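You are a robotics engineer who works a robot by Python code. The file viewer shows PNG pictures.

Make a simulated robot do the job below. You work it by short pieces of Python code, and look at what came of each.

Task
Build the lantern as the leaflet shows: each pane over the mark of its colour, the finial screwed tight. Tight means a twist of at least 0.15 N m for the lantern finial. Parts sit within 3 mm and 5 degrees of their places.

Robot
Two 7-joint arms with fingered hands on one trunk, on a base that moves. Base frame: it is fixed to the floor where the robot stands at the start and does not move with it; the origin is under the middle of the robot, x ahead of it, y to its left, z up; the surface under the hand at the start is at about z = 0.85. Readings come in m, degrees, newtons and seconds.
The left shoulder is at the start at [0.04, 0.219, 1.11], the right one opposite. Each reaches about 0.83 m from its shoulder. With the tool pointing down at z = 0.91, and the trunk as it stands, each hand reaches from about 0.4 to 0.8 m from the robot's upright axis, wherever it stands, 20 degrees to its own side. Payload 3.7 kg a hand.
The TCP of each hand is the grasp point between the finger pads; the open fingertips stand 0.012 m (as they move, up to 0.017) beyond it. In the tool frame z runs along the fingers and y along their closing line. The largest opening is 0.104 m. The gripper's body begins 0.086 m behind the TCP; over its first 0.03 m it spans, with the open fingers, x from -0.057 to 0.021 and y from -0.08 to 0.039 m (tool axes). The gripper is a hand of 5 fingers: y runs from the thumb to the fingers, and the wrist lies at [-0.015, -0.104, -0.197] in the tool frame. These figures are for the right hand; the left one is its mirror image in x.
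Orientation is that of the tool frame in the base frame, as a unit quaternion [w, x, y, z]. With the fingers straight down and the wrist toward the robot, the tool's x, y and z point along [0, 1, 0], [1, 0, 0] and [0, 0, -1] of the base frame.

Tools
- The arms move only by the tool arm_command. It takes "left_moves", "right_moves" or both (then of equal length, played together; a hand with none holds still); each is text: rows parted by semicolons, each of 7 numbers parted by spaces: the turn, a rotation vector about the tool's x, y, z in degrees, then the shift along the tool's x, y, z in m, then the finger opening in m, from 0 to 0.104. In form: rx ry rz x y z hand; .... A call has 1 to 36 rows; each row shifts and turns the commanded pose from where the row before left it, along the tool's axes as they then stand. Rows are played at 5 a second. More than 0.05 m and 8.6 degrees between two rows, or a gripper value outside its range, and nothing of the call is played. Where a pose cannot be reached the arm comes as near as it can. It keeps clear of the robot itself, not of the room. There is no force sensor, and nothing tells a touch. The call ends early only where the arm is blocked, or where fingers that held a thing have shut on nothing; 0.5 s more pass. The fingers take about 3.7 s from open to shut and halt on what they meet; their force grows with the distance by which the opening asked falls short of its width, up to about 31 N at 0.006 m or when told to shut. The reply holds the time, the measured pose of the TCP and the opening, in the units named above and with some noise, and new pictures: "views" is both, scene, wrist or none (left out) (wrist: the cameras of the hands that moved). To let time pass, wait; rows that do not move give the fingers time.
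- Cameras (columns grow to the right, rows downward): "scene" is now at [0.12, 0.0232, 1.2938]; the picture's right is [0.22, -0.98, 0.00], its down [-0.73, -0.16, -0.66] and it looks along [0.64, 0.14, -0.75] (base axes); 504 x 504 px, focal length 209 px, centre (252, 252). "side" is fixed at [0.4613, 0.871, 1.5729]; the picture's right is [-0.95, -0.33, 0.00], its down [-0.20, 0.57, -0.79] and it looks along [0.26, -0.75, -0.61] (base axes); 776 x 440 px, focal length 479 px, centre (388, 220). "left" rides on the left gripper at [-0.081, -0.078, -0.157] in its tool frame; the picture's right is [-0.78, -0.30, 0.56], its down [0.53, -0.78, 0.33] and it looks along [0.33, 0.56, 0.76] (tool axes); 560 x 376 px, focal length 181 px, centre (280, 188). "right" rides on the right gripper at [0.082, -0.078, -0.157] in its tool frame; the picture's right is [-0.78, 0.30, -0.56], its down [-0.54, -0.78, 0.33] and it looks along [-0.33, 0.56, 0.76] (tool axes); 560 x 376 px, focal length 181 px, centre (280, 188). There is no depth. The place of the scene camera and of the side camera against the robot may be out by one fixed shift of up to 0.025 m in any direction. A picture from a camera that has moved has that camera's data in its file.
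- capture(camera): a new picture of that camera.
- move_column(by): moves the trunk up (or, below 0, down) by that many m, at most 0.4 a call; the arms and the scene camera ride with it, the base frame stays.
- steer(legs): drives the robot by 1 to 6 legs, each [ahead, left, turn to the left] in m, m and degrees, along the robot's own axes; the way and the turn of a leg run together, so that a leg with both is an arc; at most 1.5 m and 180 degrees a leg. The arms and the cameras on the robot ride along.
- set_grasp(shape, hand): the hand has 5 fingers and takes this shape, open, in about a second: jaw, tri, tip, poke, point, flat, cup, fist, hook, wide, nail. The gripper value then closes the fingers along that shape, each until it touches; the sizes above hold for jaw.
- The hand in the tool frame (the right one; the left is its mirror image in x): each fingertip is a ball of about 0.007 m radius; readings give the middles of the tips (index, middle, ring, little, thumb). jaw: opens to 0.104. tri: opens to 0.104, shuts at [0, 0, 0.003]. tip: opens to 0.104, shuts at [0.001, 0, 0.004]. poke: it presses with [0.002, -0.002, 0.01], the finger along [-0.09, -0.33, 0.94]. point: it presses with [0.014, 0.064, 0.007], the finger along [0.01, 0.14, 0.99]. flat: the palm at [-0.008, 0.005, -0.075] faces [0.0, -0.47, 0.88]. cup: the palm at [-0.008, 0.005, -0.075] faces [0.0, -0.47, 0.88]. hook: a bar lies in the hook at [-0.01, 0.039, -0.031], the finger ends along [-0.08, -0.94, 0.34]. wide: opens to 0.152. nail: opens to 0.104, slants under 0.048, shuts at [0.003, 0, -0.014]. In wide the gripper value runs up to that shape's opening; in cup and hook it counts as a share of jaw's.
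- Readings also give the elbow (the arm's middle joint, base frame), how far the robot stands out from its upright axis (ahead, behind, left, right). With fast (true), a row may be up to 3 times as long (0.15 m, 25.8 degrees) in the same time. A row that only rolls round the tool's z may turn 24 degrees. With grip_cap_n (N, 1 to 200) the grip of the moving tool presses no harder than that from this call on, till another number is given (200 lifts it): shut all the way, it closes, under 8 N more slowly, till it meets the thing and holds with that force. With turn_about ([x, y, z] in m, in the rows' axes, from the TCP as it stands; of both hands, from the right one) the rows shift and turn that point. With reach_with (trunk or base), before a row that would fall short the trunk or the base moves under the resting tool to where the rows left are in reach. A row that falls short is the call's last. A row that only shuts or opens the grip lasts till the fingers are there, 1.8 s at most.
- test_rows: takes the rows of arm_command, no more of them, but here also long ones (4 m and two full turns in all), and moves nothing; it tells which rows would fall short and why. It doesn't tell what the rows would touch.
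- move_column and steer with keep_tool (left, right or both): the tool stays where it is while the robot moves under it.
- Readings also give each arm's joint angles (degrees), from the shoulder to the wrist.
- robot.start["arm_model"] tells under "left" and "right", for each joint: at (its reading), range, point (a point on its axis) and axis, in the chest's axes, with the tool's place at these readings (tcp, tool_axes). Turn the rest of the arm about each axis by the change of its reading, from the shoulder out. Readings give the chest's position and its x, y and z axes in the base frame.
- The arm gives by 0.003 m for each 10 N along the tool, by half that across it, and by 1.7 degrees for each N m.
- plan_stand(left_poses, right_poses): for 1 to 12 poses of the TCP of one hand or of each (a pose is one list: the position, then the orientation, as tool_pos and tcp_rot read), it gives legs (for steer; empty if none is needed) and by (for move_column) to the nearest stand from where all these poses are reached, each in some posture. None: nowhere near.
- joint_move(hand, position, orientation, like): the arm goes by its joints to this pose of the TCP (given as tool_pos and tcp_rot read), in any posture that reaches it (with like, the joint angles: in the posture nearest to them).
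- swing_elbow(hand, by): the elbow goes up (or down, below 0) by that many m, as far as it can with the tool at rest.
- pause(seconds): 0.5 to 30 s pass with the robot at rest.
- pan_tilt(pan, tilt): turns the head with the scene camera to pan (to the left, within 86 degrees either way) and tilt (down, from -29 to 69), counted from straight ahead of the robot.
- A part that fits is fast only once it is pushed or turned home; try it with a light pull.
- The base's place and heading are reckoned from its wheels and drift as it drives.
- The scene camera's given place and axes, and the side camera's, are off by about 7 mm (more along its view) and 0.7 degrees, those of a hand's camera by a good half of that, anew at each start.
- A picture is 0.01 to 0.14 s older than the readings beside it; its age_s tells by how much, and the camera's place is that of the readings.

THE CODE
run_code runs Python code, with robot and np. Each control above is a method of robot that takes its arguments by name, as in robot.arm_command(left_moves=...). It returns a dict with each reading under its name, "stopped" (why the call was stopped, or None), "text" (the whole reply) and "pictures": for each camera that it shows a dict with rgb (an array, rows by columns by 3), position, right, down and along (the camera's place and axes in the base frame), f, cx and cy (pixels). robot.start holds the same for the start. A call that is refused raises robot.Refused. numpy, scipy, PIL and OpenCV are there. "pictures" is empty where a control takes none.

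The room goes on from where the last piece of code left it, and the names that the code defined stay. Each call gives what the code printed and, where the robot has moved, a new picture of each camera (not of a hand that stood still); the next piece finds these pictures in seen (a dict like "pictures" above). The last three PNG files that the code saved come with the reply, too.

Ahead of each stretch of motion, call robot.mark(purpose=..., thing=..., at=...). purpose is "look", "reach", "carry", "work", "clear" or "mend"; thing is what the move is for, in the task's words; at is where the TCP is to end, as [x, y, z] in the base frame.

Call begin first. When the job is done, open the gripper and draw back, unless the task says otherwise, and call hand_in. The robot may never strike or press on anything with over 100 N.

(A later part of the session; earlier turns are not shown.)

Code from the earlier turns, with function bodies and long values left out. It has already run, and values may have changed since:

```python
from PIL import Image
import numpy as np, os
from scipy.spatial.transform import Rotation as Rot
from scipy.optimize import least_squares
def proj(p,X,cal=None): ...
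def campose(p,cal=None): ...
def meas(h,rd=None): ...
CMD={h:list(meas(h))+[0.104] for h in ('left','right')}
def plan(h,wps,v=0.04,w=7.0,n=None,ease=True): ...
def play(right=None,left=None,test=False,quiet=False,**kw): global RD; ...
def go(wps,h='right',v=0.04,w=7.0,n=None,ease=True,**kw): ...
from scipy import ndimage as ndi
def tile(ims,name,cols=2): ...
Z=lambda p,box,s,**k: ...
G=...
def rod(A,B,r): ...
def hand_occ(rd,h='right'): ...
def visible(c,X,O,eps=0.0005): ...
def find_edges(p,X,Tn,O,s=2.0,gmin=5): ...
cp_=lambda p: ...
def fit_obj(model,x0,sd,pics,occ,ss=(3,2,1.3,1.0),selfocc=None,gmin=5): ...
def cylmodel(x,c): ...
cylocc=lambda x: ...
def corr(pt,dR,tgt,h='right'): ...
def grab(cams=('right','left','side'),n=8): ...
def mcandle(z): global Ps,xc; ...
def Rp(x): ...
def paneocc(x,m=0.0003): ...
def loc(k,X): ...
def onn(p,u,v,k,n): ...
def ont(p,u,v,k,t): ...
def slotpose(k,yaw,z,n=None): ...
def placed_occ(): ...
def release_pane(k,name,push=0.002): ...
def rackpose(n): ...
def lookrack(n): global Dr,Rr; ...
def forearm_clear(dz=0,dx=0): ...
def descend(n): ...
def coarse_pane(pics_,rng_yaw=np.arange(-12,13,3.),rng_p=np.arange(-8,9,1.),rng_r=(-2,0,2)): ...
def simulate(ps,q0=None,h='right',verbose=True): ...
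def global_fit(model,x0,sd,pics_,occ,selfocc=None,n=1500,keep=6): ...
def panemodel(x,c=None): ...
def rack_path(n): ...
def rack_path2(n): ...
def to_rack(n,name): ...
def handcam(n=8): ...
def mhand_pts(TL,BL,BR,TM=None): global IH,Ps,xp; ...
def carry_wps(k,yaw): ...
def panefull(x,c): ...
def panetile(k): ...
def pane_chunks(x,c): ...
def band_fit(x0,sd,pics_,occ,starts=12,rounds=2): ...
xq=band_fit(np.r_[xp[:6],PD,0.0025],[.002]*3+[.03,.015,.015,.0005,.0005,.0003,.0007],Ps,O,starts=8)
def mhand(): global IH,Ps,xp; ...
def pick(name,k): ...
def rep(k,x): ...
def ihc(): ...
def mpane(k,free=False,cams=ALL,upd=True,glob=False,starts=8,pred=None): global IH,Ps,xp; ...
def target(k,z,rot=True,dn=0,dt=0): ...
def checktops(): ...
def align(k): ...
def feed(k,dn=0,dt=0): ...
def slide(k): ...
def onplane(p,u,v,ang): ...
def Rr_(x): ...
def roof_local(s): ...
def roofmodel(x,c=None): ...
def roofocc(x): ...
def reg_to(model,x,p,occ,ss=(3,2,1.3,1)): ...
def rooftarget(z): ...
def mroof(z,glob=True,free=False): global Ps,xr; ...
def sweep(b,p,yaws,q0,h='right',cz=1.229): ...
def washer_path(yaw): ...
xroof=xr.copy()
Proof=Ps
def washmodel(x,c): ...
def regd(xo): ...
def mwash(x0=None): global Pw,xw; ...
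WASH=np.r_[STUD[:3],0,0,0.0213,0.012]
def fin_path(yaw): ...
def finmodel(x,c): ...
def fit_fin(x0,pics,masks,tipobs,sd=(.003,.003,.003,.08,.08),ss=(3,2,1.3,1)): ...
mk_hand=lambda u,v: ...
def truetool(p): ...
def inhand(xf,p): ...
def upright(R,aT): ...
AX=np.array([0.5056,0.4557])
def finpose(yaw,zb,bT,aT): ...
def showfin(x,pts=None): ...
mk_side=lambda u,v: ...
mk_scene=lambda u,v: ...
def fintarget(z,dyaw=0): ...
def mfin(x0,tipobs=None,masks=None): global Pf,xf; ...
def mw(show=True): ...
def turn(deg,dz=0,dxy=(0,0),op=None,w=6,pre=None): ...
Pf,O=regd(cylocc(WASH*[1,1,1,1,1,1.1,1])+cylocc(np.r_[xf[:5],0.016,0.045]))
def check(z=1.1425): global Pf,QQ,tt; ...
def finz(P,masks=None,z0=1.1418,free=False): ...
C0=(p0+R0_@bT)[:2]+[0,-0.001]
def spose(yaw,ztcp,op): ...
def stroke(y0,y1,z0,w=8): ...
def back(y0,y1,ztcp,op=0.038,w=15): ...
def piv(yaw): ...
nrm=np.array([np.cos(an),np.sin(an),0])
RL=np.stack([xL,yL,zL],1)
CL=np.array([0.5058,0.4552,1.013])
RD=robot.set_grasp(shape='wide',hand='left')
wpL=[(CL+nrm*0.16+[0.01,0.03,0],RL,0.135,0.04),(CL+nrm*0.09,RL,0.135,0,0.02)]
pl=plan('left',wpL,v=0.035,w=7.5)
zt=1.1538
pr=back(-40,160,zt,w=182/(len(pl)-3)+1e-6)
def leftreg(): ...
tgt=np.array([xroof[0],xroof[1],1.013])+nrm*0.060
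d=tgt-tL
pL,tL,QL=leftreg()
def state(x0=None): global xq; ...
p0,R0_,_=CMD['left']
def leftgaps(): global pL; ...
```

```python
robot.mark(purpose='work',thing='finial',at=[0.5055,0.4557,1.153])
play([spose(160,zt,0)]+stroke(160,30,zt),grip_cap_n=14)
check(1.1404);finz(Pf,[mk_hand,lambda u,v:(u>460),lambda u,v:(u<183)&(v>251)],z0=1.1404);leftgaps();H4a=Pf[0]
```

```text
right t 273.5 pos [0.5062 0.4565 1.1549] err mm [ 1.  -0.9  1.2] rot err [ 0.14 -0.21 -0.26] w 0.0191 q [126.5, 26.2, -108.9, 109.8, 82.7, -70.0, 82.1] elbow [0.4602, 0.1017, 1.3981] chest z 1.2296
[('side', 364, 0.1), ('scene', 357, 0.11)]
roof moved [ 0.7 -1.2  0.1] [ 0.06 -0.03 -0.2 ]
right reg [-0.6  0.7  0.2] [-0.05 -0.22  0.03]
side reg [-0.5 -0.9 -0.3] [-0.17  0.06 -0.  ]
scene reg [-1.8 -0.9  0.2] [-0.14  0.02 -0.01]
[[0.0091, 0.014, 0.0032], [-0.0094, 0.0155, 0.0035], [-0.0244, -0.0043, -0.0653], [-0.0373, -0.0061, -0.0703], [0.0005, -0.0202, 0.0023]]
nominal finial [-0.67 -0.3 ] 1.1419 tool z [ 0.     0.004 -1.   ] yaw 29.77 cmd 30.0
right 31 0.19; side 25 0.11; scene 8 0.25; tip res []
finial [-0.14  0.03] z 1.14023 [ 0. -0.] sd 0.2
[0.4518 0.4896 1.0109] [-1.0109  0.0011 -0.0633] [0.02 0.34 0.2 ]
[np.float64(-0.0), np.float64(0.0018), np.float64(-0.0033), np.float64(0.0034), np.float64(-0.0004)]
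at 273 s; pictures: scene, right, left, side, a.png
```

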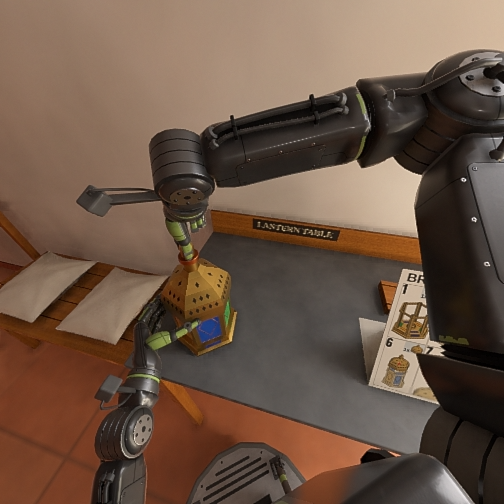

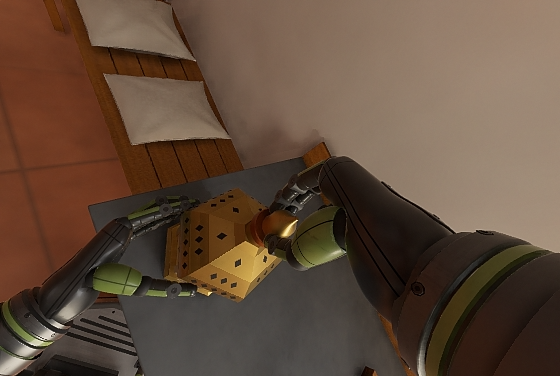

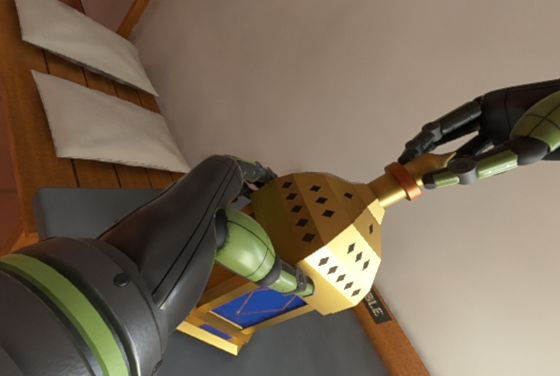

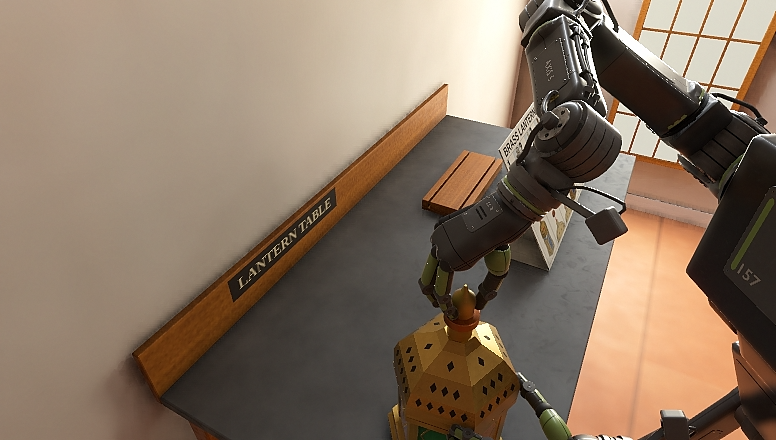

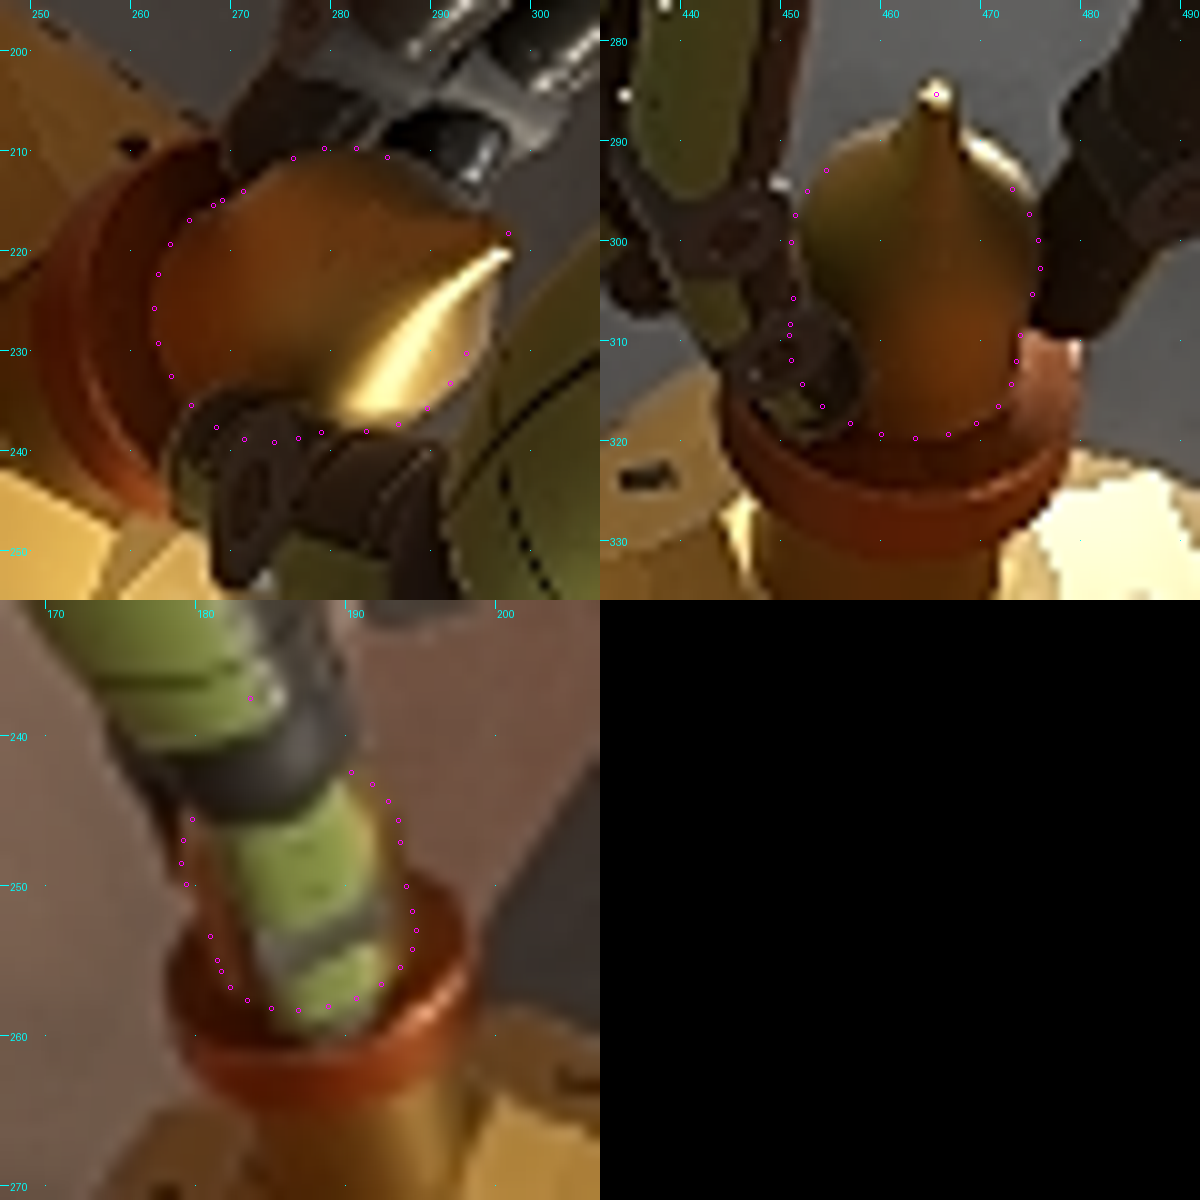

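```python
pL4a=pL
def stroke2(y0,y1,zstart,w=8):
    n=int(np.ceil((y0-y1)/w))+1;wt=np.ones(n);wt[0]=wt[-1]=.5;s=np.cumsum(wt)/wt.sum()
    return [spose(y0+(y1-y0)*k,zstart-0.00125*(y0-y1)/360*k,0) for k in s]
play(stroke2(30,-40,CMD['right'][0][2]-0.0007))
check(1.140);finz(Pf,z0=1.140);leftgaps();H4b=Pf[0];pL4b=pL
tile([Z(pL4a,(385,135,465,215),7.5,grid=10),Z(pL,(385,135,465,215),7.5,grid=10)],'b.png')
```

```text
right t 276.0 pos [0.5071 0.4562 1.153 ] err mm [ 0.9 -0.2 -0.5] rot err [-0.05  0.1   0.05] w 0.0192 q [127.1, 2.7, -115.1, 84.7, 104.4, -101.8, 135.0] elbow [0.4199, 0.2248, 1.4144] chest z 1.2298
[('side', 367, 0.1), ('scene', 354, 0.11)]
roof moved [ 1.2 -1.1  0.3] [ 0.24 -0.15 -0.4 ]
right reg [ 0.4  0.2 -0.5] [-0.26 -0.07  0.07]
side reg [-1.3 -2.   0.4] [-0.27  0.17  0.03]
scene reg [-2.1 -0.7  0.4] [-0.2   0.08  0.11]
[[0.0084, 0.015, 0.0043], [-0.0084, 0.0166, 0.0034], [-0.0244, -0.0043, -0.0653], [-0.0373, -0.0061, -0.0703], [-0.0005, -0.0192, 0.003]]
nominal finial [-0.84  0.71] 1.1414 tool z [-0.004  0.002 -1.   ] yaw -40.12 cmd -40.0
right 31 0.19; side 10 0.11; scene 14 0.3; tip res []
finial [-0.  0.] z 1.14036 [-0.  0.] sd 0.18
[0.4513 0.4898 1.0109] [-1.0109  0.0011 -0.0638] [0.14 0.41 0.1 ]
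[np.float64(0.0001), np.float64(0.0019), np.float64(-0.0031), np.float64(0.0037), np.float64(-0.0001)]
at 276 s; pictures: scene, right, side, a.png, b.png
```

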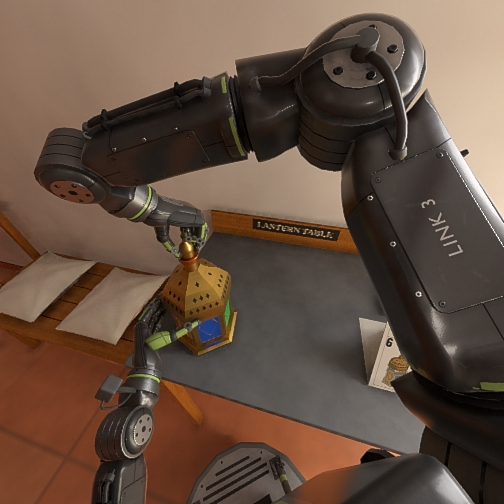

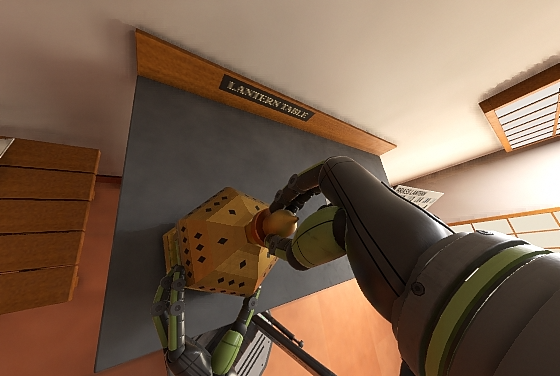

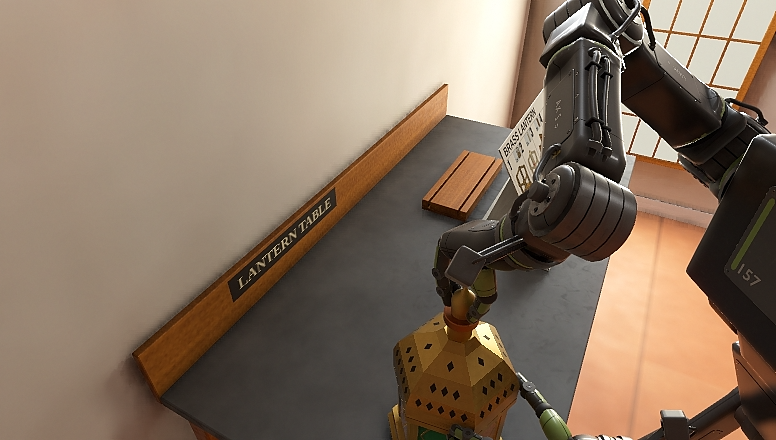

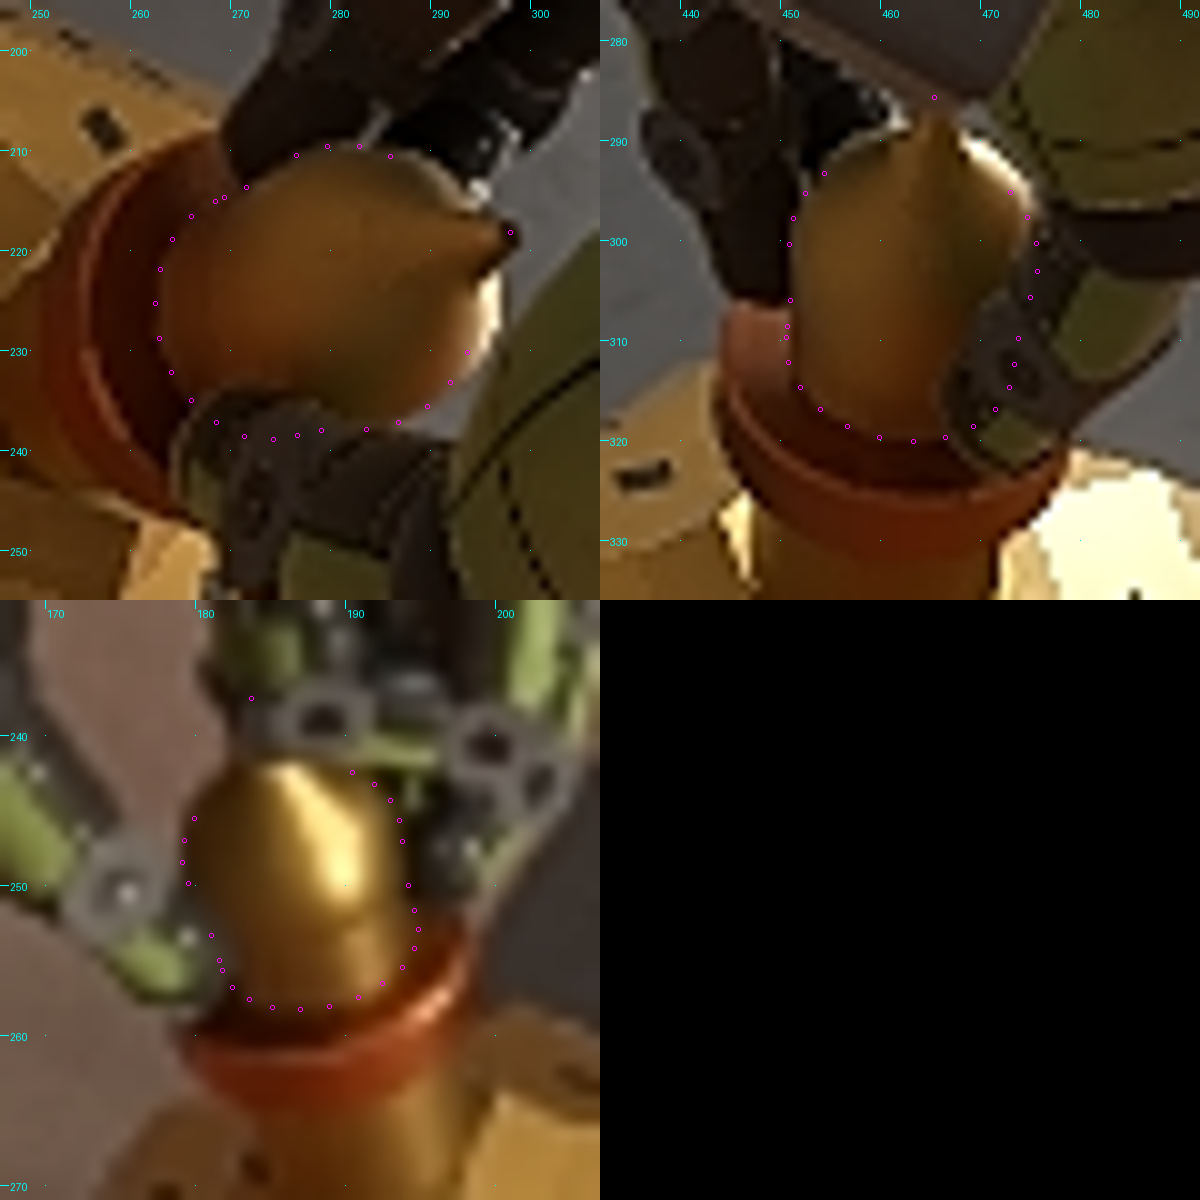

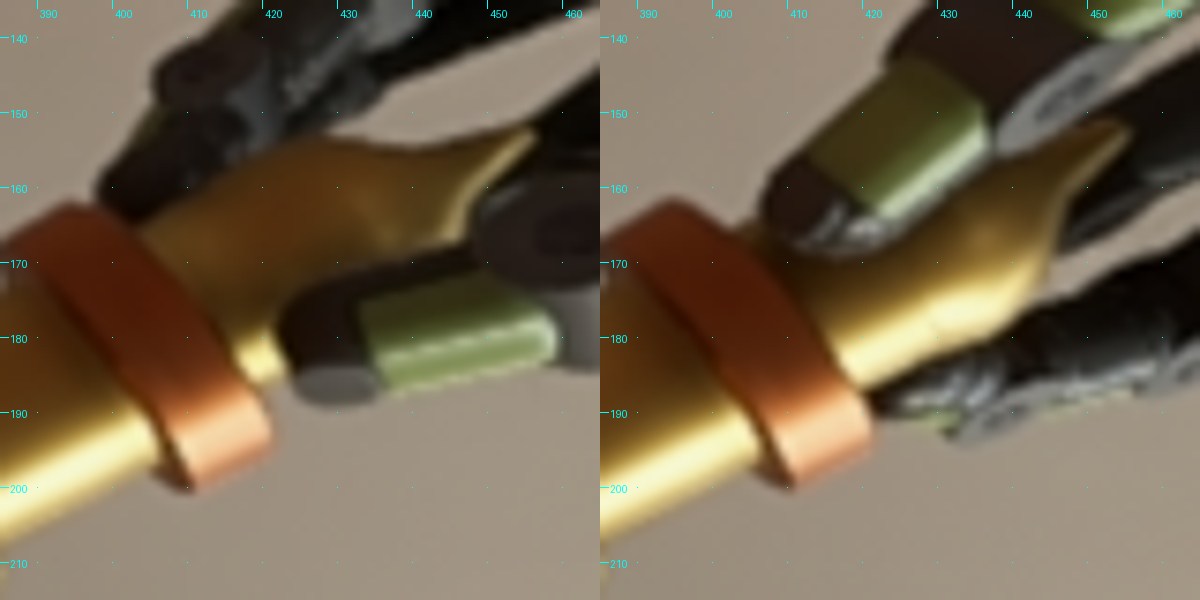

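```python
p0,R0_,_=CMD['right']
zt=1.1530
play([(p0,R0_,0.038)]+back(-40,160,zt))
check(1.1402);finz(Pf,[mk_hand,mk_side,mk_scene],z0=1.1402);leftgaps()
```

```text
right t 280.8 pos [0.5027 0.4544 1.1565] err mm [-0.6 -1.   2.8] rot err [-0.38  0.15  0.05] w 0.0396 q [99.7, 18.3, -82.5, 62.9, 131.2, -99.9, -80.1] elbow [0.4985, 0.1708, 1.2827] chest z 1.2294
[('side', 368, 0.1), ('scene', 350, 0.1)]
roof moved [ 1.5 -1.2 -0.1] [ 0.21  0.02 -0.17]
right reg [0.1 0.1 2.1] [-0.08 -0.03  0.17]
side reg [-0.2 -1.1 -0.4] [-0.17  0.13  0.11]
scene reg [-2.2 -0.7 -0.4] [-0.17  0.04 -0.01]
[[0.0088, 0.0263, 0.0042], [-0.0086, 0.0256, 0.0041], [-0.0248, -0.0067, -0.055], [-0.0363, -0.0088, -0.0621], [0.0002, -0.0276, 0.0032]]
nominal finial [-2.46  0.2 ] 1.1429 tool z [-0.003 -0.008 -1.   ] yaw 159.88 cmd 160.0
right 29 0.21; side 16 0.21; scene 24 0.1; tip res []
finial [-0.09 -0.05] z 1.14017 [ 0. -0.] sd 0.2
[0.4521 0.4885 1.0123] [-1.0123  0.0003 -0.0625] [-0.13  0.04  0.21]
[np.float64(-0.0011), np.float64(0.0007), np.float64(-0.0045), np.float64(0.0022), np.float64(-0.0016)]
at 281 s; pictures: scene, right, side, a.png
```

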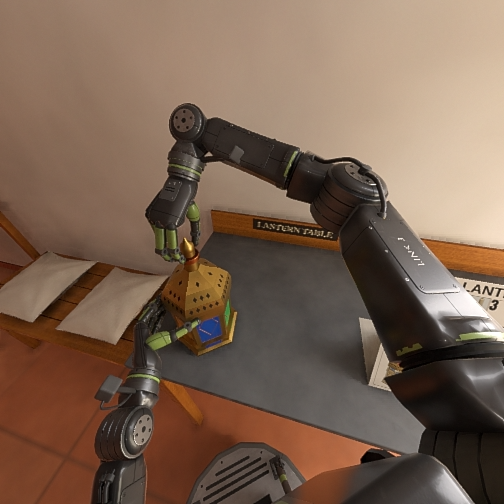

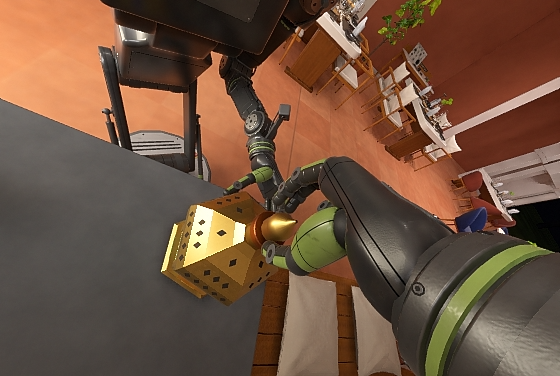

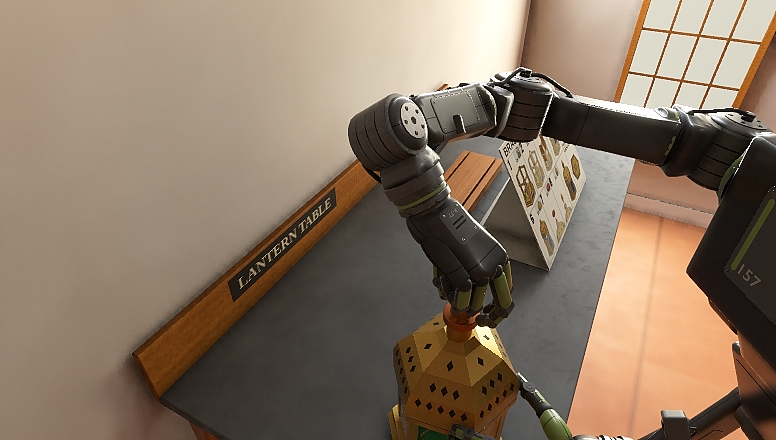

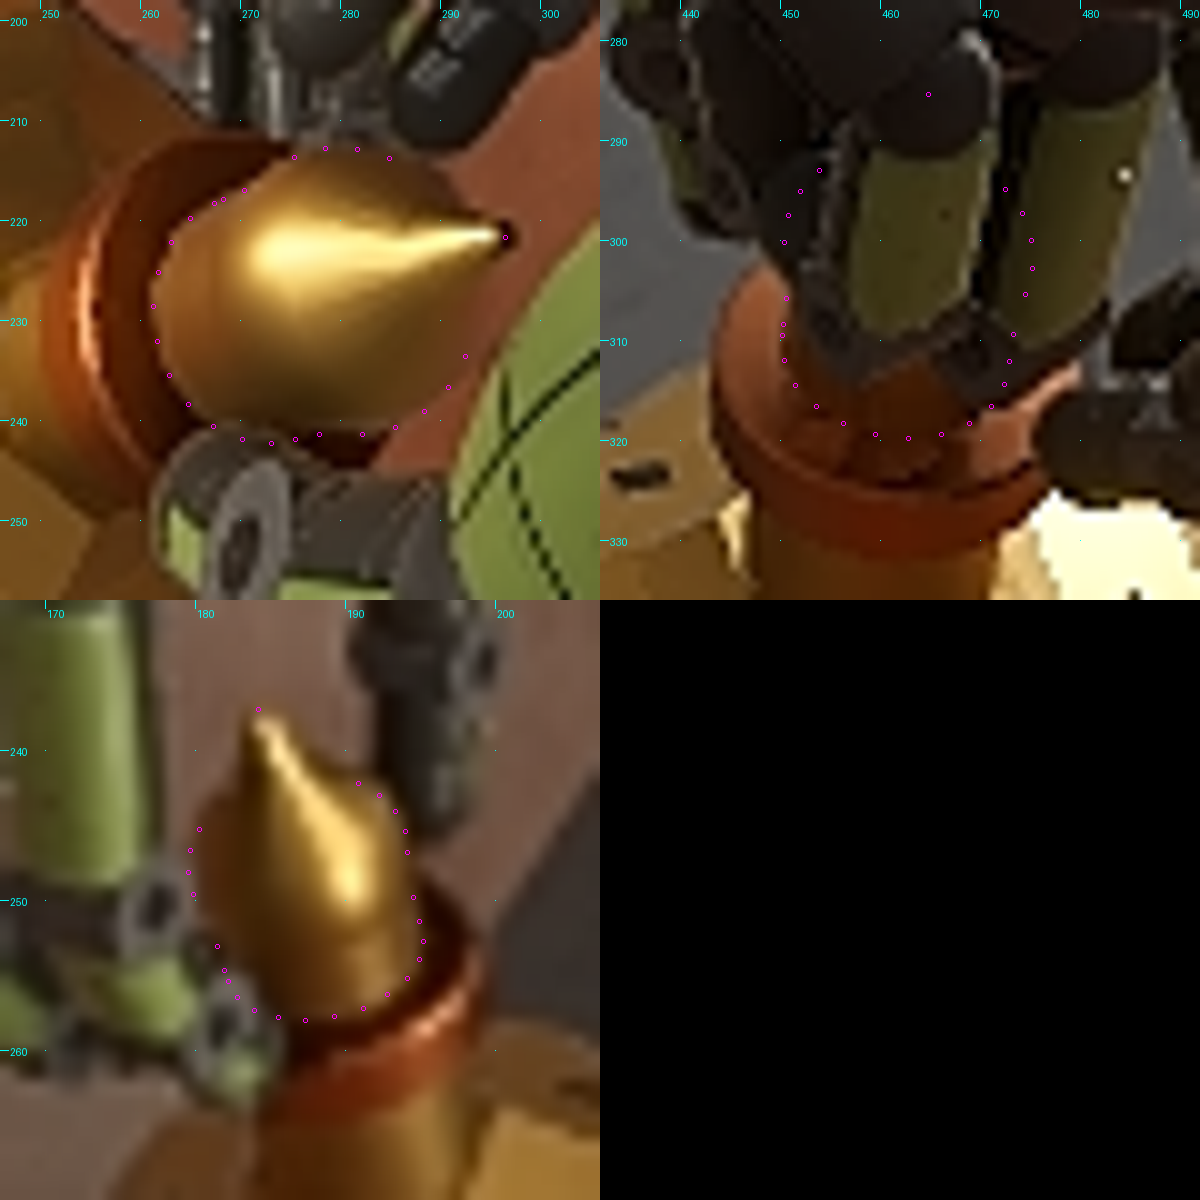

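```python
C0=C0+[0.0015,0]
def piv(yaw): return C0+[np.interp(yaw,[-37,35,110,155],[.0002,.0004,0.0004,.0004]),np.interp(yaw,[-37,35,155],[.0001,0.0004,.0001])]
zt=1.1522
play([spose(160,zt,0.038),spose(160,zt,0)]+stroke(160,90,zt),grip_cap_n=14)
check(1.140);finz(Pf,[mk_hand,lambda u,v:u<0,lambda u,v:(u>183)|(v<246)],z0=1.140);leftgaps();H5a=Pf[0];pL5a=pL
tile([Z(pL,(385,135,465,215),7.5,grid=10)],'b.png')
```

```text
right t 284.5 pos [0.5057 0.4559 1.1539] err mm [ 0.  -0.9  1.5] rot err [-0.23 -0.23  0.11] w 0.0205 q [112.4, 36.8, -97.5, 99.0, 109.8, -56.6, -2.6] elbow [0.4872, 0.0601, 1.3297] chest z 1.2301
[('side', 369, 0.1), ('scene', 361, 0.19)]
roof moved [ 1.4 -1.1 -0.1] [ 0.15  0.07 -0.14]
right reg [-0.8 -0.1  0.3] [-0.04 -0.06  0.13]
side reg [-0.2 -0.9 -0.4] [-0.16  0.12  0.09]
scene reg [-2.3 -0.5 -0.3] [-0.13  0.06 -0.03]
[[0.0088, 0.0139, 0.0025], [-0.0097, 0.0144, 0.0043], [-0.0251, -0.0045, -0.0652], [-0.0369, -0.0041, -0.0707], [-0.0003, -0.0204, 0.0032]]
nominal finial [ 0.28 -0.68] 1.1413 tool z [ 0.002 -0.004 -1.   ] yaw 90.01 cmd 90.0
right 32 0.2; numpy/_core/fromnumeric.py:3860: RuntimeWarning: Mean of empty slice.
  return _methods._mean(a, axis=axis, dtype=dtype,
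numpy/_core/_methods.py:144: RuntimeWarning: invalid value encountered in scalar divide
  ret = ret.dtype.type(ret / rcount)
side 0 nan; scene 32 0.2; tip res []
finial [ 0.04 -0.03] z 1.13965 [0. 0.] sd 0.21
[0.4522 0.4889 1.0124] [-1.0124  0.0008 -0.0626] [-0.05  0.05  0.28]
[np.float64(-0.0006), np.float64(0.0004), np.float64(-0.004), np.float64(0.0027), np.float64(-0.0013)]
at 284 s; pictures: scene, right, side, a.png, b.png
```

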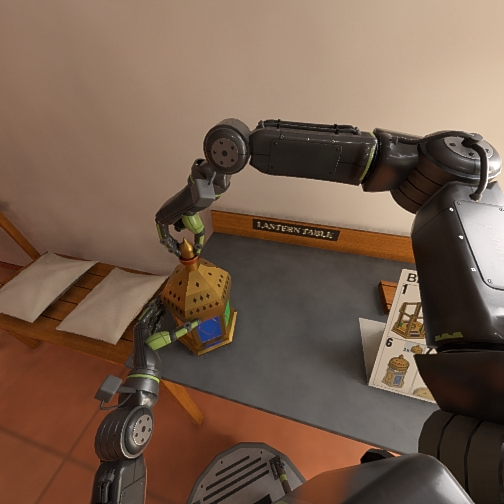

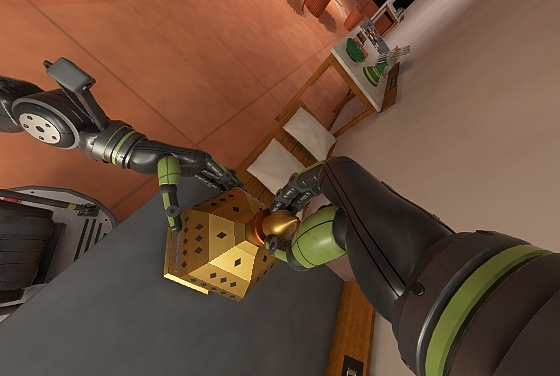

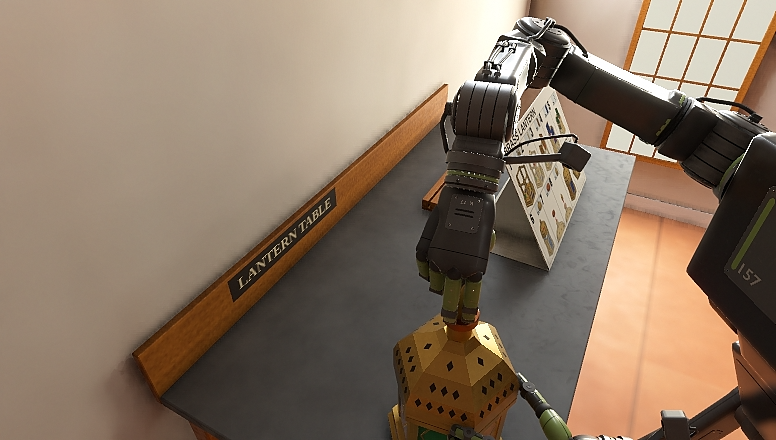

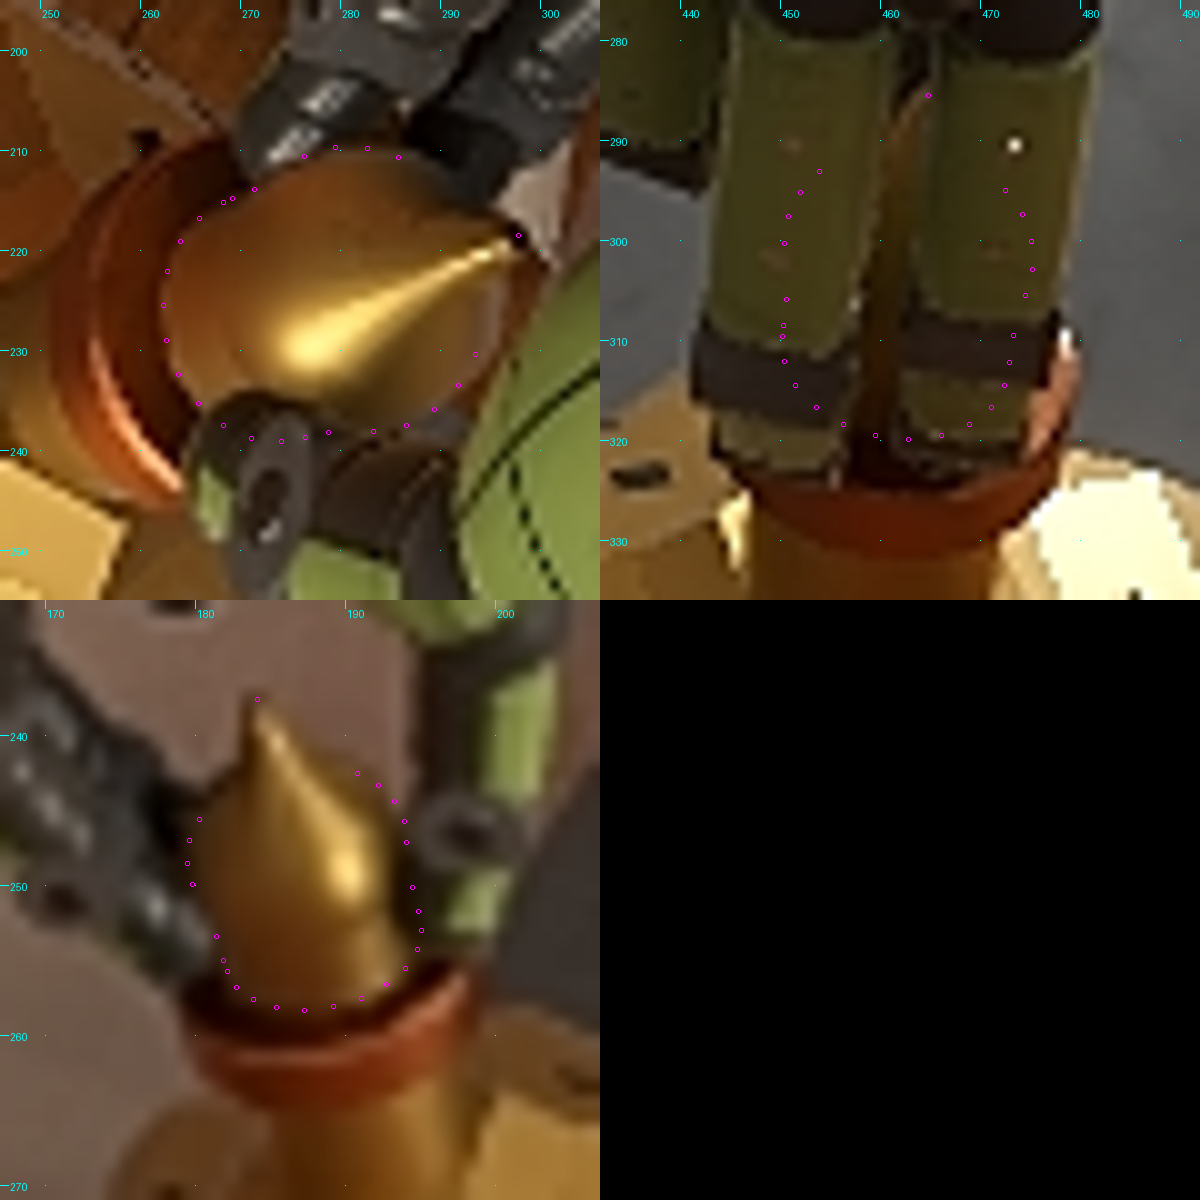

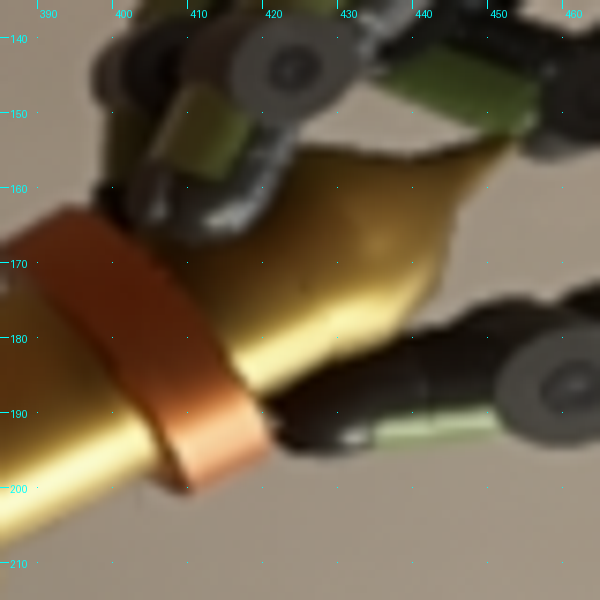

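```python
play(stroke2(90,30,CMD['right'][0][2]-0.0007,w=7))
check(1.1396);finz(Pf,[mk_hand,lambda u,v:(u>460),lambda u,v:(u<183)&(v>251)],z0=1.1396);leftgaps();H5b=Pf[0];pL5b=pL
tile([Z(pL4a,(385,135,465,215),7.5,grid=10),Z(pL,(385,135,465,215),7.5,grid=10),Z(H4a,(250,180,330,260),7.5,grid=10),Z(H5b,(250,180,330,260),7.5,grid=10)],'b.png')
```

```text
right t 286.9 pos [0.508  0.4575 1.1533] err mm [1.3 0.2 1.2] rot err [-0.17 -0.3  -0.36] w 0.0205 q [127.9, 25.5, -111.1, 109.5, 83.6, -68.4, 82.1] elbow [0.4542, 0.1045, 1.4084] chest z 1.2297
[('side', 368, 0.1), ('scene', 352, 0.19)]
roof moved [ 1.5 -1.2  0.1] [ 0.14 -0.03 -0.16]
right reg [-1.   1.6 -0.9] [-0.09 -0.2   0.18]
side reg [-0.2 -1.1 -0.1] [-0.19  0.12  0.07]
scene reg [-2.1 -0.4 -0.3] [-0.15  0.04 -0.02]
[[0.0088, 0.0139, 0.0025], [-0.0097, 0.0144, 0.0043], [-0.0251, -0.0045, -0.0652], [-0.0369, -0.0041, -0.0707], [-0.0003, -0.0204, 0.0032]]
nominal finial [-0.33  0.03] 1.1406 tool z [ 0.001 -0.    -1.   ] yaw 29.53 cmd 30.0
right 29 0.1; side 24 0.11; scene 7 0.3; tip res []
finial [-0.04  0.16] z 1.13992 [-0. -0.] sd 0.19
[0.4523 0.4889 1.0123] [-1.0123  0.0008 -0.0625] [0.03 0.05 0.29]
[np.float64(-0.0007), np.float64(0.0004), np.float64(-0.0039), np.float64(0.0028), np.float64(-0.0015)]
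at 287 s; pictures: scene, right, side, a.png, b.png
```

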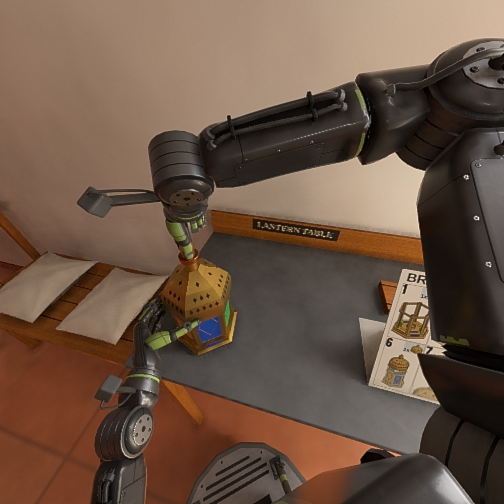

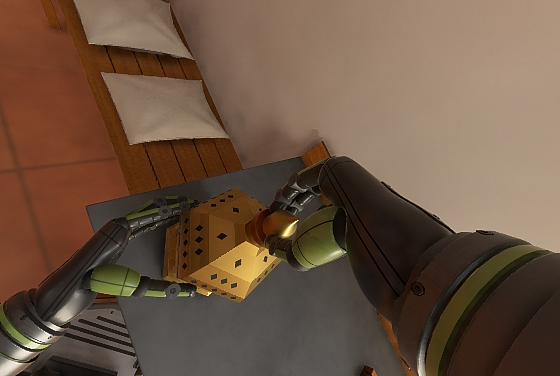

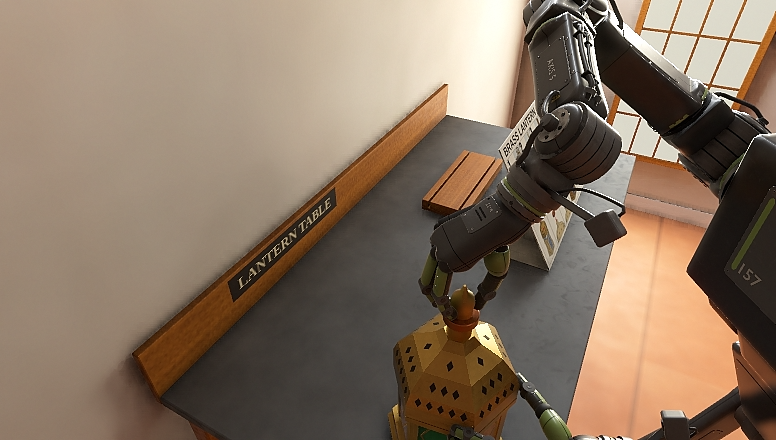

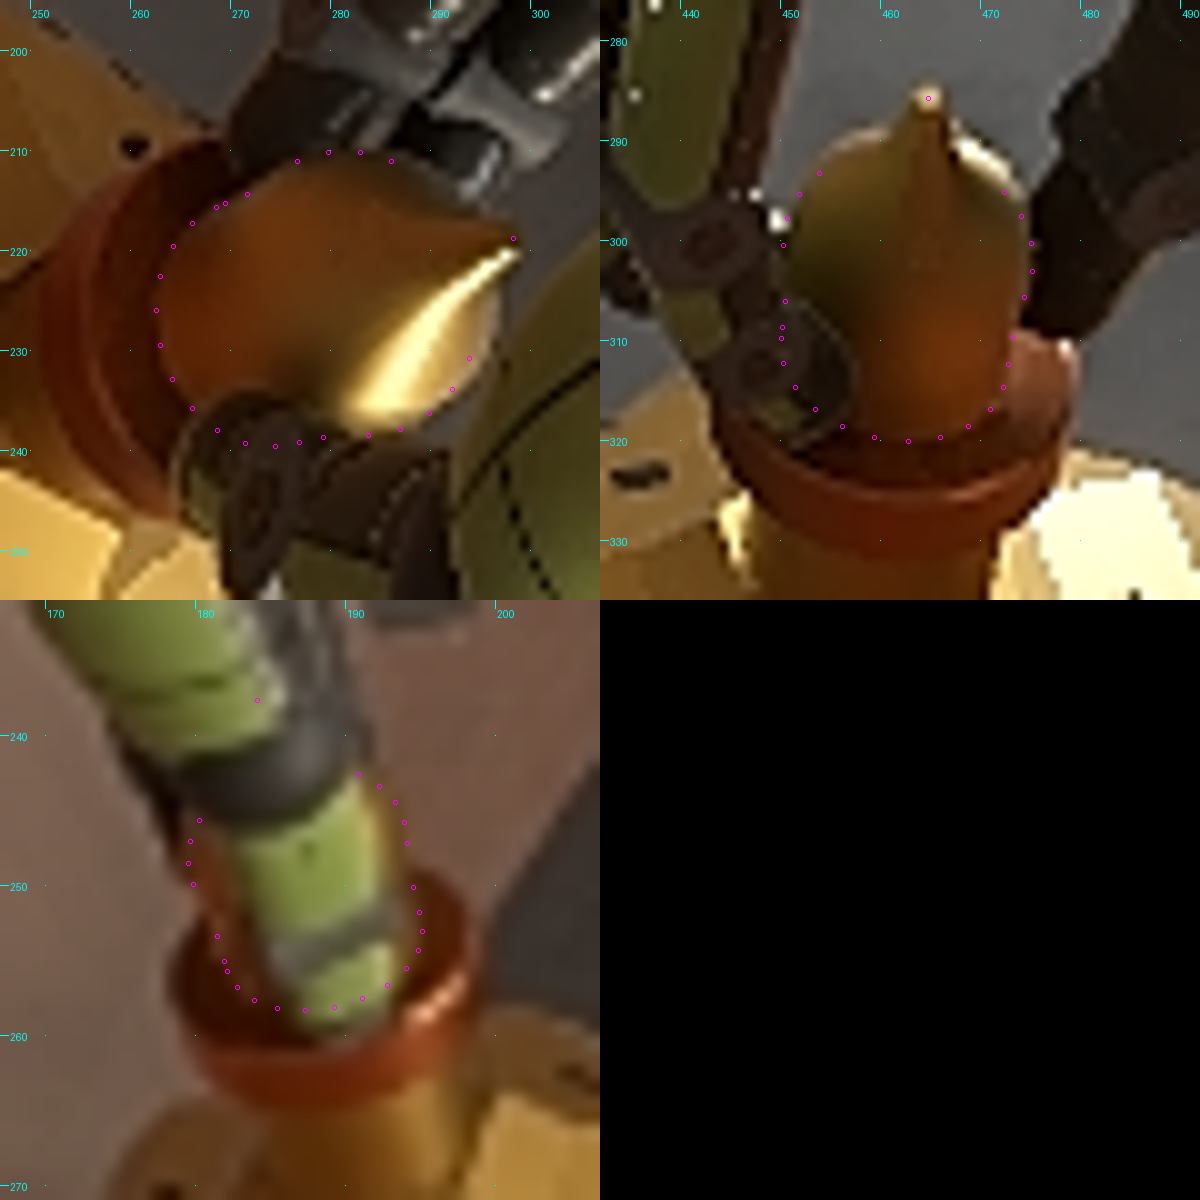

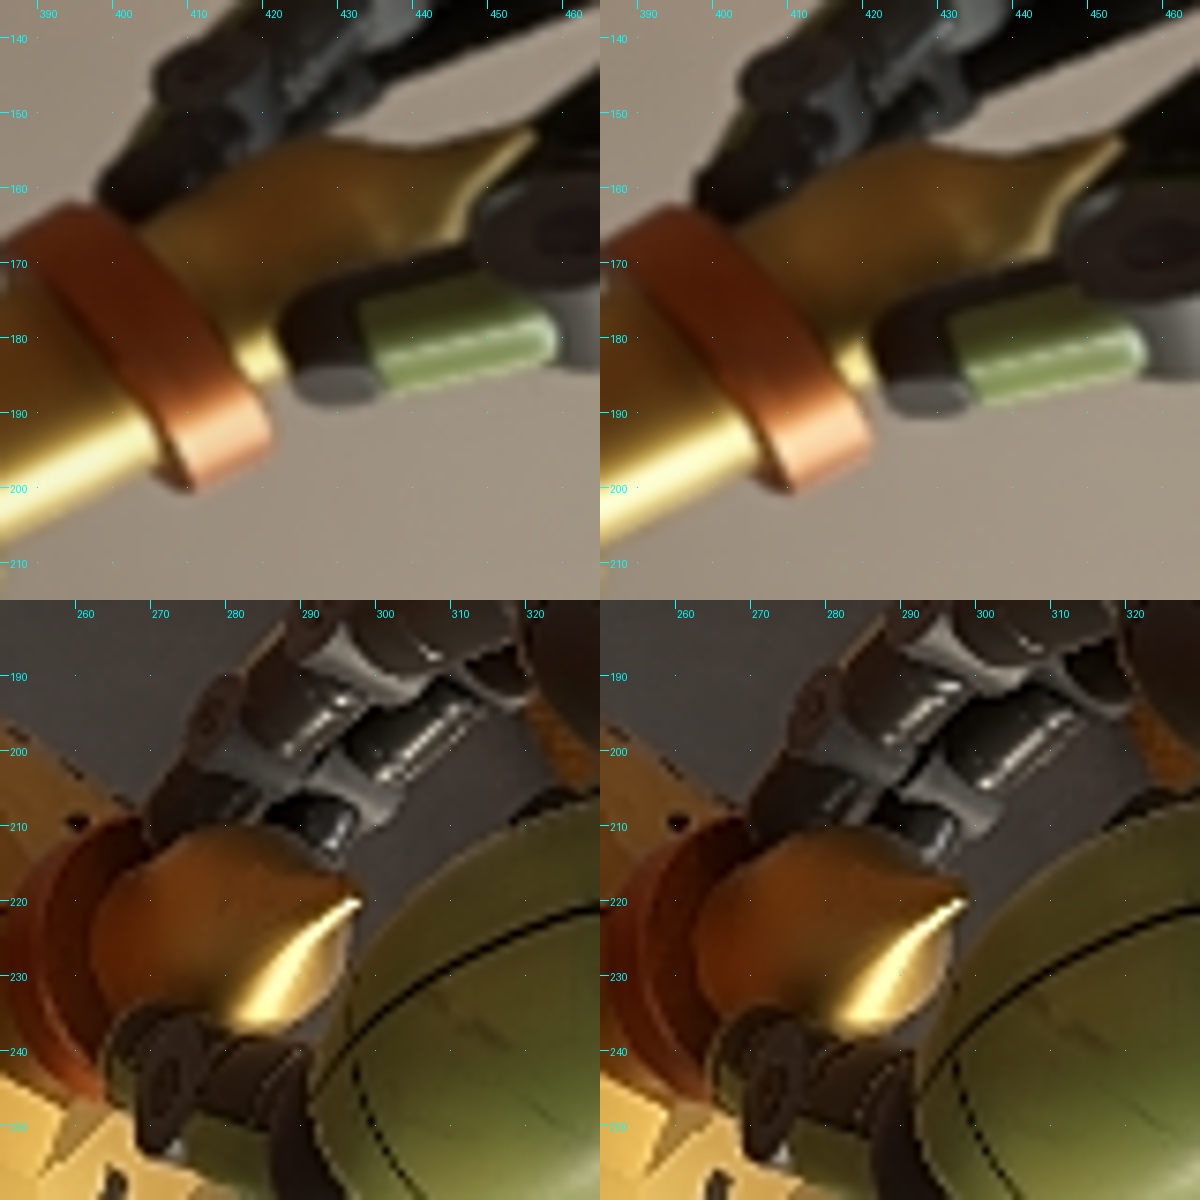

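```python
def rect(p,s,z):
    c=campose(p)[0];d=np.r_[AX,0]-np.r_[c[:2],0];d/=np.linalg.norm(d);e=np.array([d[1],-d[0],0])
    X=np.r_[AX,0]+s[...,None]*e+z[...,None]*[0,0,1];uv=proj(p,X.reshape(-1,3))-.5
    return np.stack([ndi.map_coordinates(p['rgb'][...,k].astype(float),[uv[:,1],uv[:,0]],order=3) for k in range(3)],1).reshape(*s.shape,3)
def lshift(pa,pb,s0,s1,z0,z1):
    s,z=np.meshgrid(np.arange(s0,s1,.0004),np.arange(z0,z1,.0004));A=rect(pa,s,z)
    def f(x):
        r=(rect(pb,s+x[0]*1e-3,z+x[1]*1e-3)*x[2]-A).ravel()/6;return np.sign(r)*np.sqrt(np.log1p(r*r))
    return least_squares(f,[0.01,0.01,1],diff_step=None,max_nfev=25).x[:2].round(2)
def lview(ps,name='c.png'):
    s,z=np.meshgrid(np.arange(-.03,.03,.00015),np.arange(1.19,1.095,-.00015))
    tile([Image.fromarray(np.clip(rect(p,s,z),0,255).astype(np.uint8)) for p in ps],name,4)
def lcmp(pa,pb): print('neck',lshift(pa,pb,-.011,.007,1.165,1.180),'washer',lshift(pa,pb,-.024,.024,1.122,1.139),'knob',lshift(pa,pb,-.024,.024,1.09,1.122))
for a,b in ((pL4a,pL4b),(pL4a,pL5a),(pL4a,pL5b),(pL5a,pL5b)): lcmp(a,b)
lview([pL4a,pL4b,pL5a,pL5b])
```

```text
neck [ 0.86 -0.87] washer [-0.04  0.03] knob [-0.04  0.1 ]
neck [ 0.04 -0.43] washer [-0.03  0.02] knob [-0.02  0.03]
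neck [ 0.01 -0.83] washer [-0.03 -0.06] knob [-0.03 -0.02]
neck [-0.12 -0.53] washer [ 0.01 -0.08] knob [-0.   0.2]
at 287 s; pictures: c.png
```

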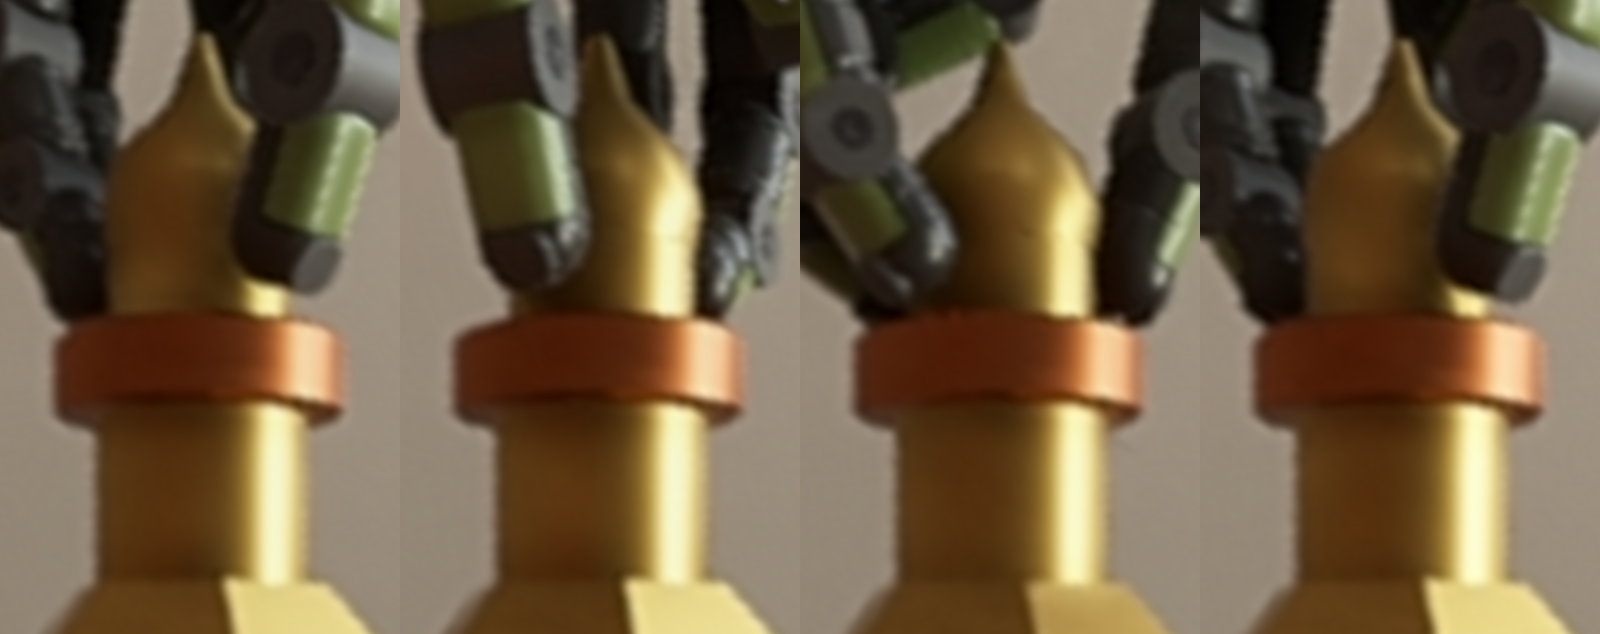

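```python
play(stroke2(30,-40,CMD['right'][0][2]-0.0007+0.0002,w=7))
check(1.1394);finz(Pf,z0=1.1394);leftgaps();H5c=Pf[0];pL5c=pL
lcmp(pL4b,pL5c);lview([pL4b,pL5b,pL5c])
tile([Z(H4b,(250,180,330,260),7.5,grid=10),Z(H5c,(250,180,330,260),7.5,grid=10)],'b.png')
```

```text
right t 289.5 pos [0.508  0.4562 1.1532] err mm [0.5 0.  1.1] rot err [-0.21 -0.1   0.05] w 0.0205 q [127.7, 2.4, -116.4, 84.9, 105.1, -100.6, 134.9] elbow [0.4206, 0.2235, 1.4188] chest z 1.2303
[('side', 370, 0.1), ('scene', 363, 0.11)]
roof moved [ 1.5 -1.3  0.2] [ 0.09 -0.16 -0.32]
right reg [-0.1  1.4 -0.1] [-0.17 -0.1  -0.  ]
side reg [-0.2 -1.8  0.1] [-0.28  0.09 -0.01]
scene reg [-1.7 -0.9 -0.6] [-0.2   0.02  0.01]
[[0.0088, 0.0139, 0.0025], [-0.0096, 0.015, 0.0043], [-0.0251, -0.0045, -0.0652], [-0.0369, -0.0041, -0.0707], [-0.0009, -0.0192, 0.0025]]
nominal finial [-0.5   0.86] 1.1406 tool z [-0.    -0.001 -1.   ] yaw -40.0 cmd -40.0
right 31 0.19; side 10 0.1; scene 13 0.2; tip res []
finial [0.02 0.01] z 1.13931 [ 0. -0.] sd 0.17
[0.452  0.4892 1.0122] [-1.0122  0.0009 -0.063 ] [-0.07  0.23  0.38]
[np.float64(-0.0013), np.float64(0.0007), np.float64(-0.0036), np.float64(0.003), np.float64(-0.0013)]
neck [ 0.26 -1.12] washer [-0.   -0.07] knob [ 0.03 -0.02]
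at 290 s; pictures: scene, right, side, a.png, c.png, b.png
```

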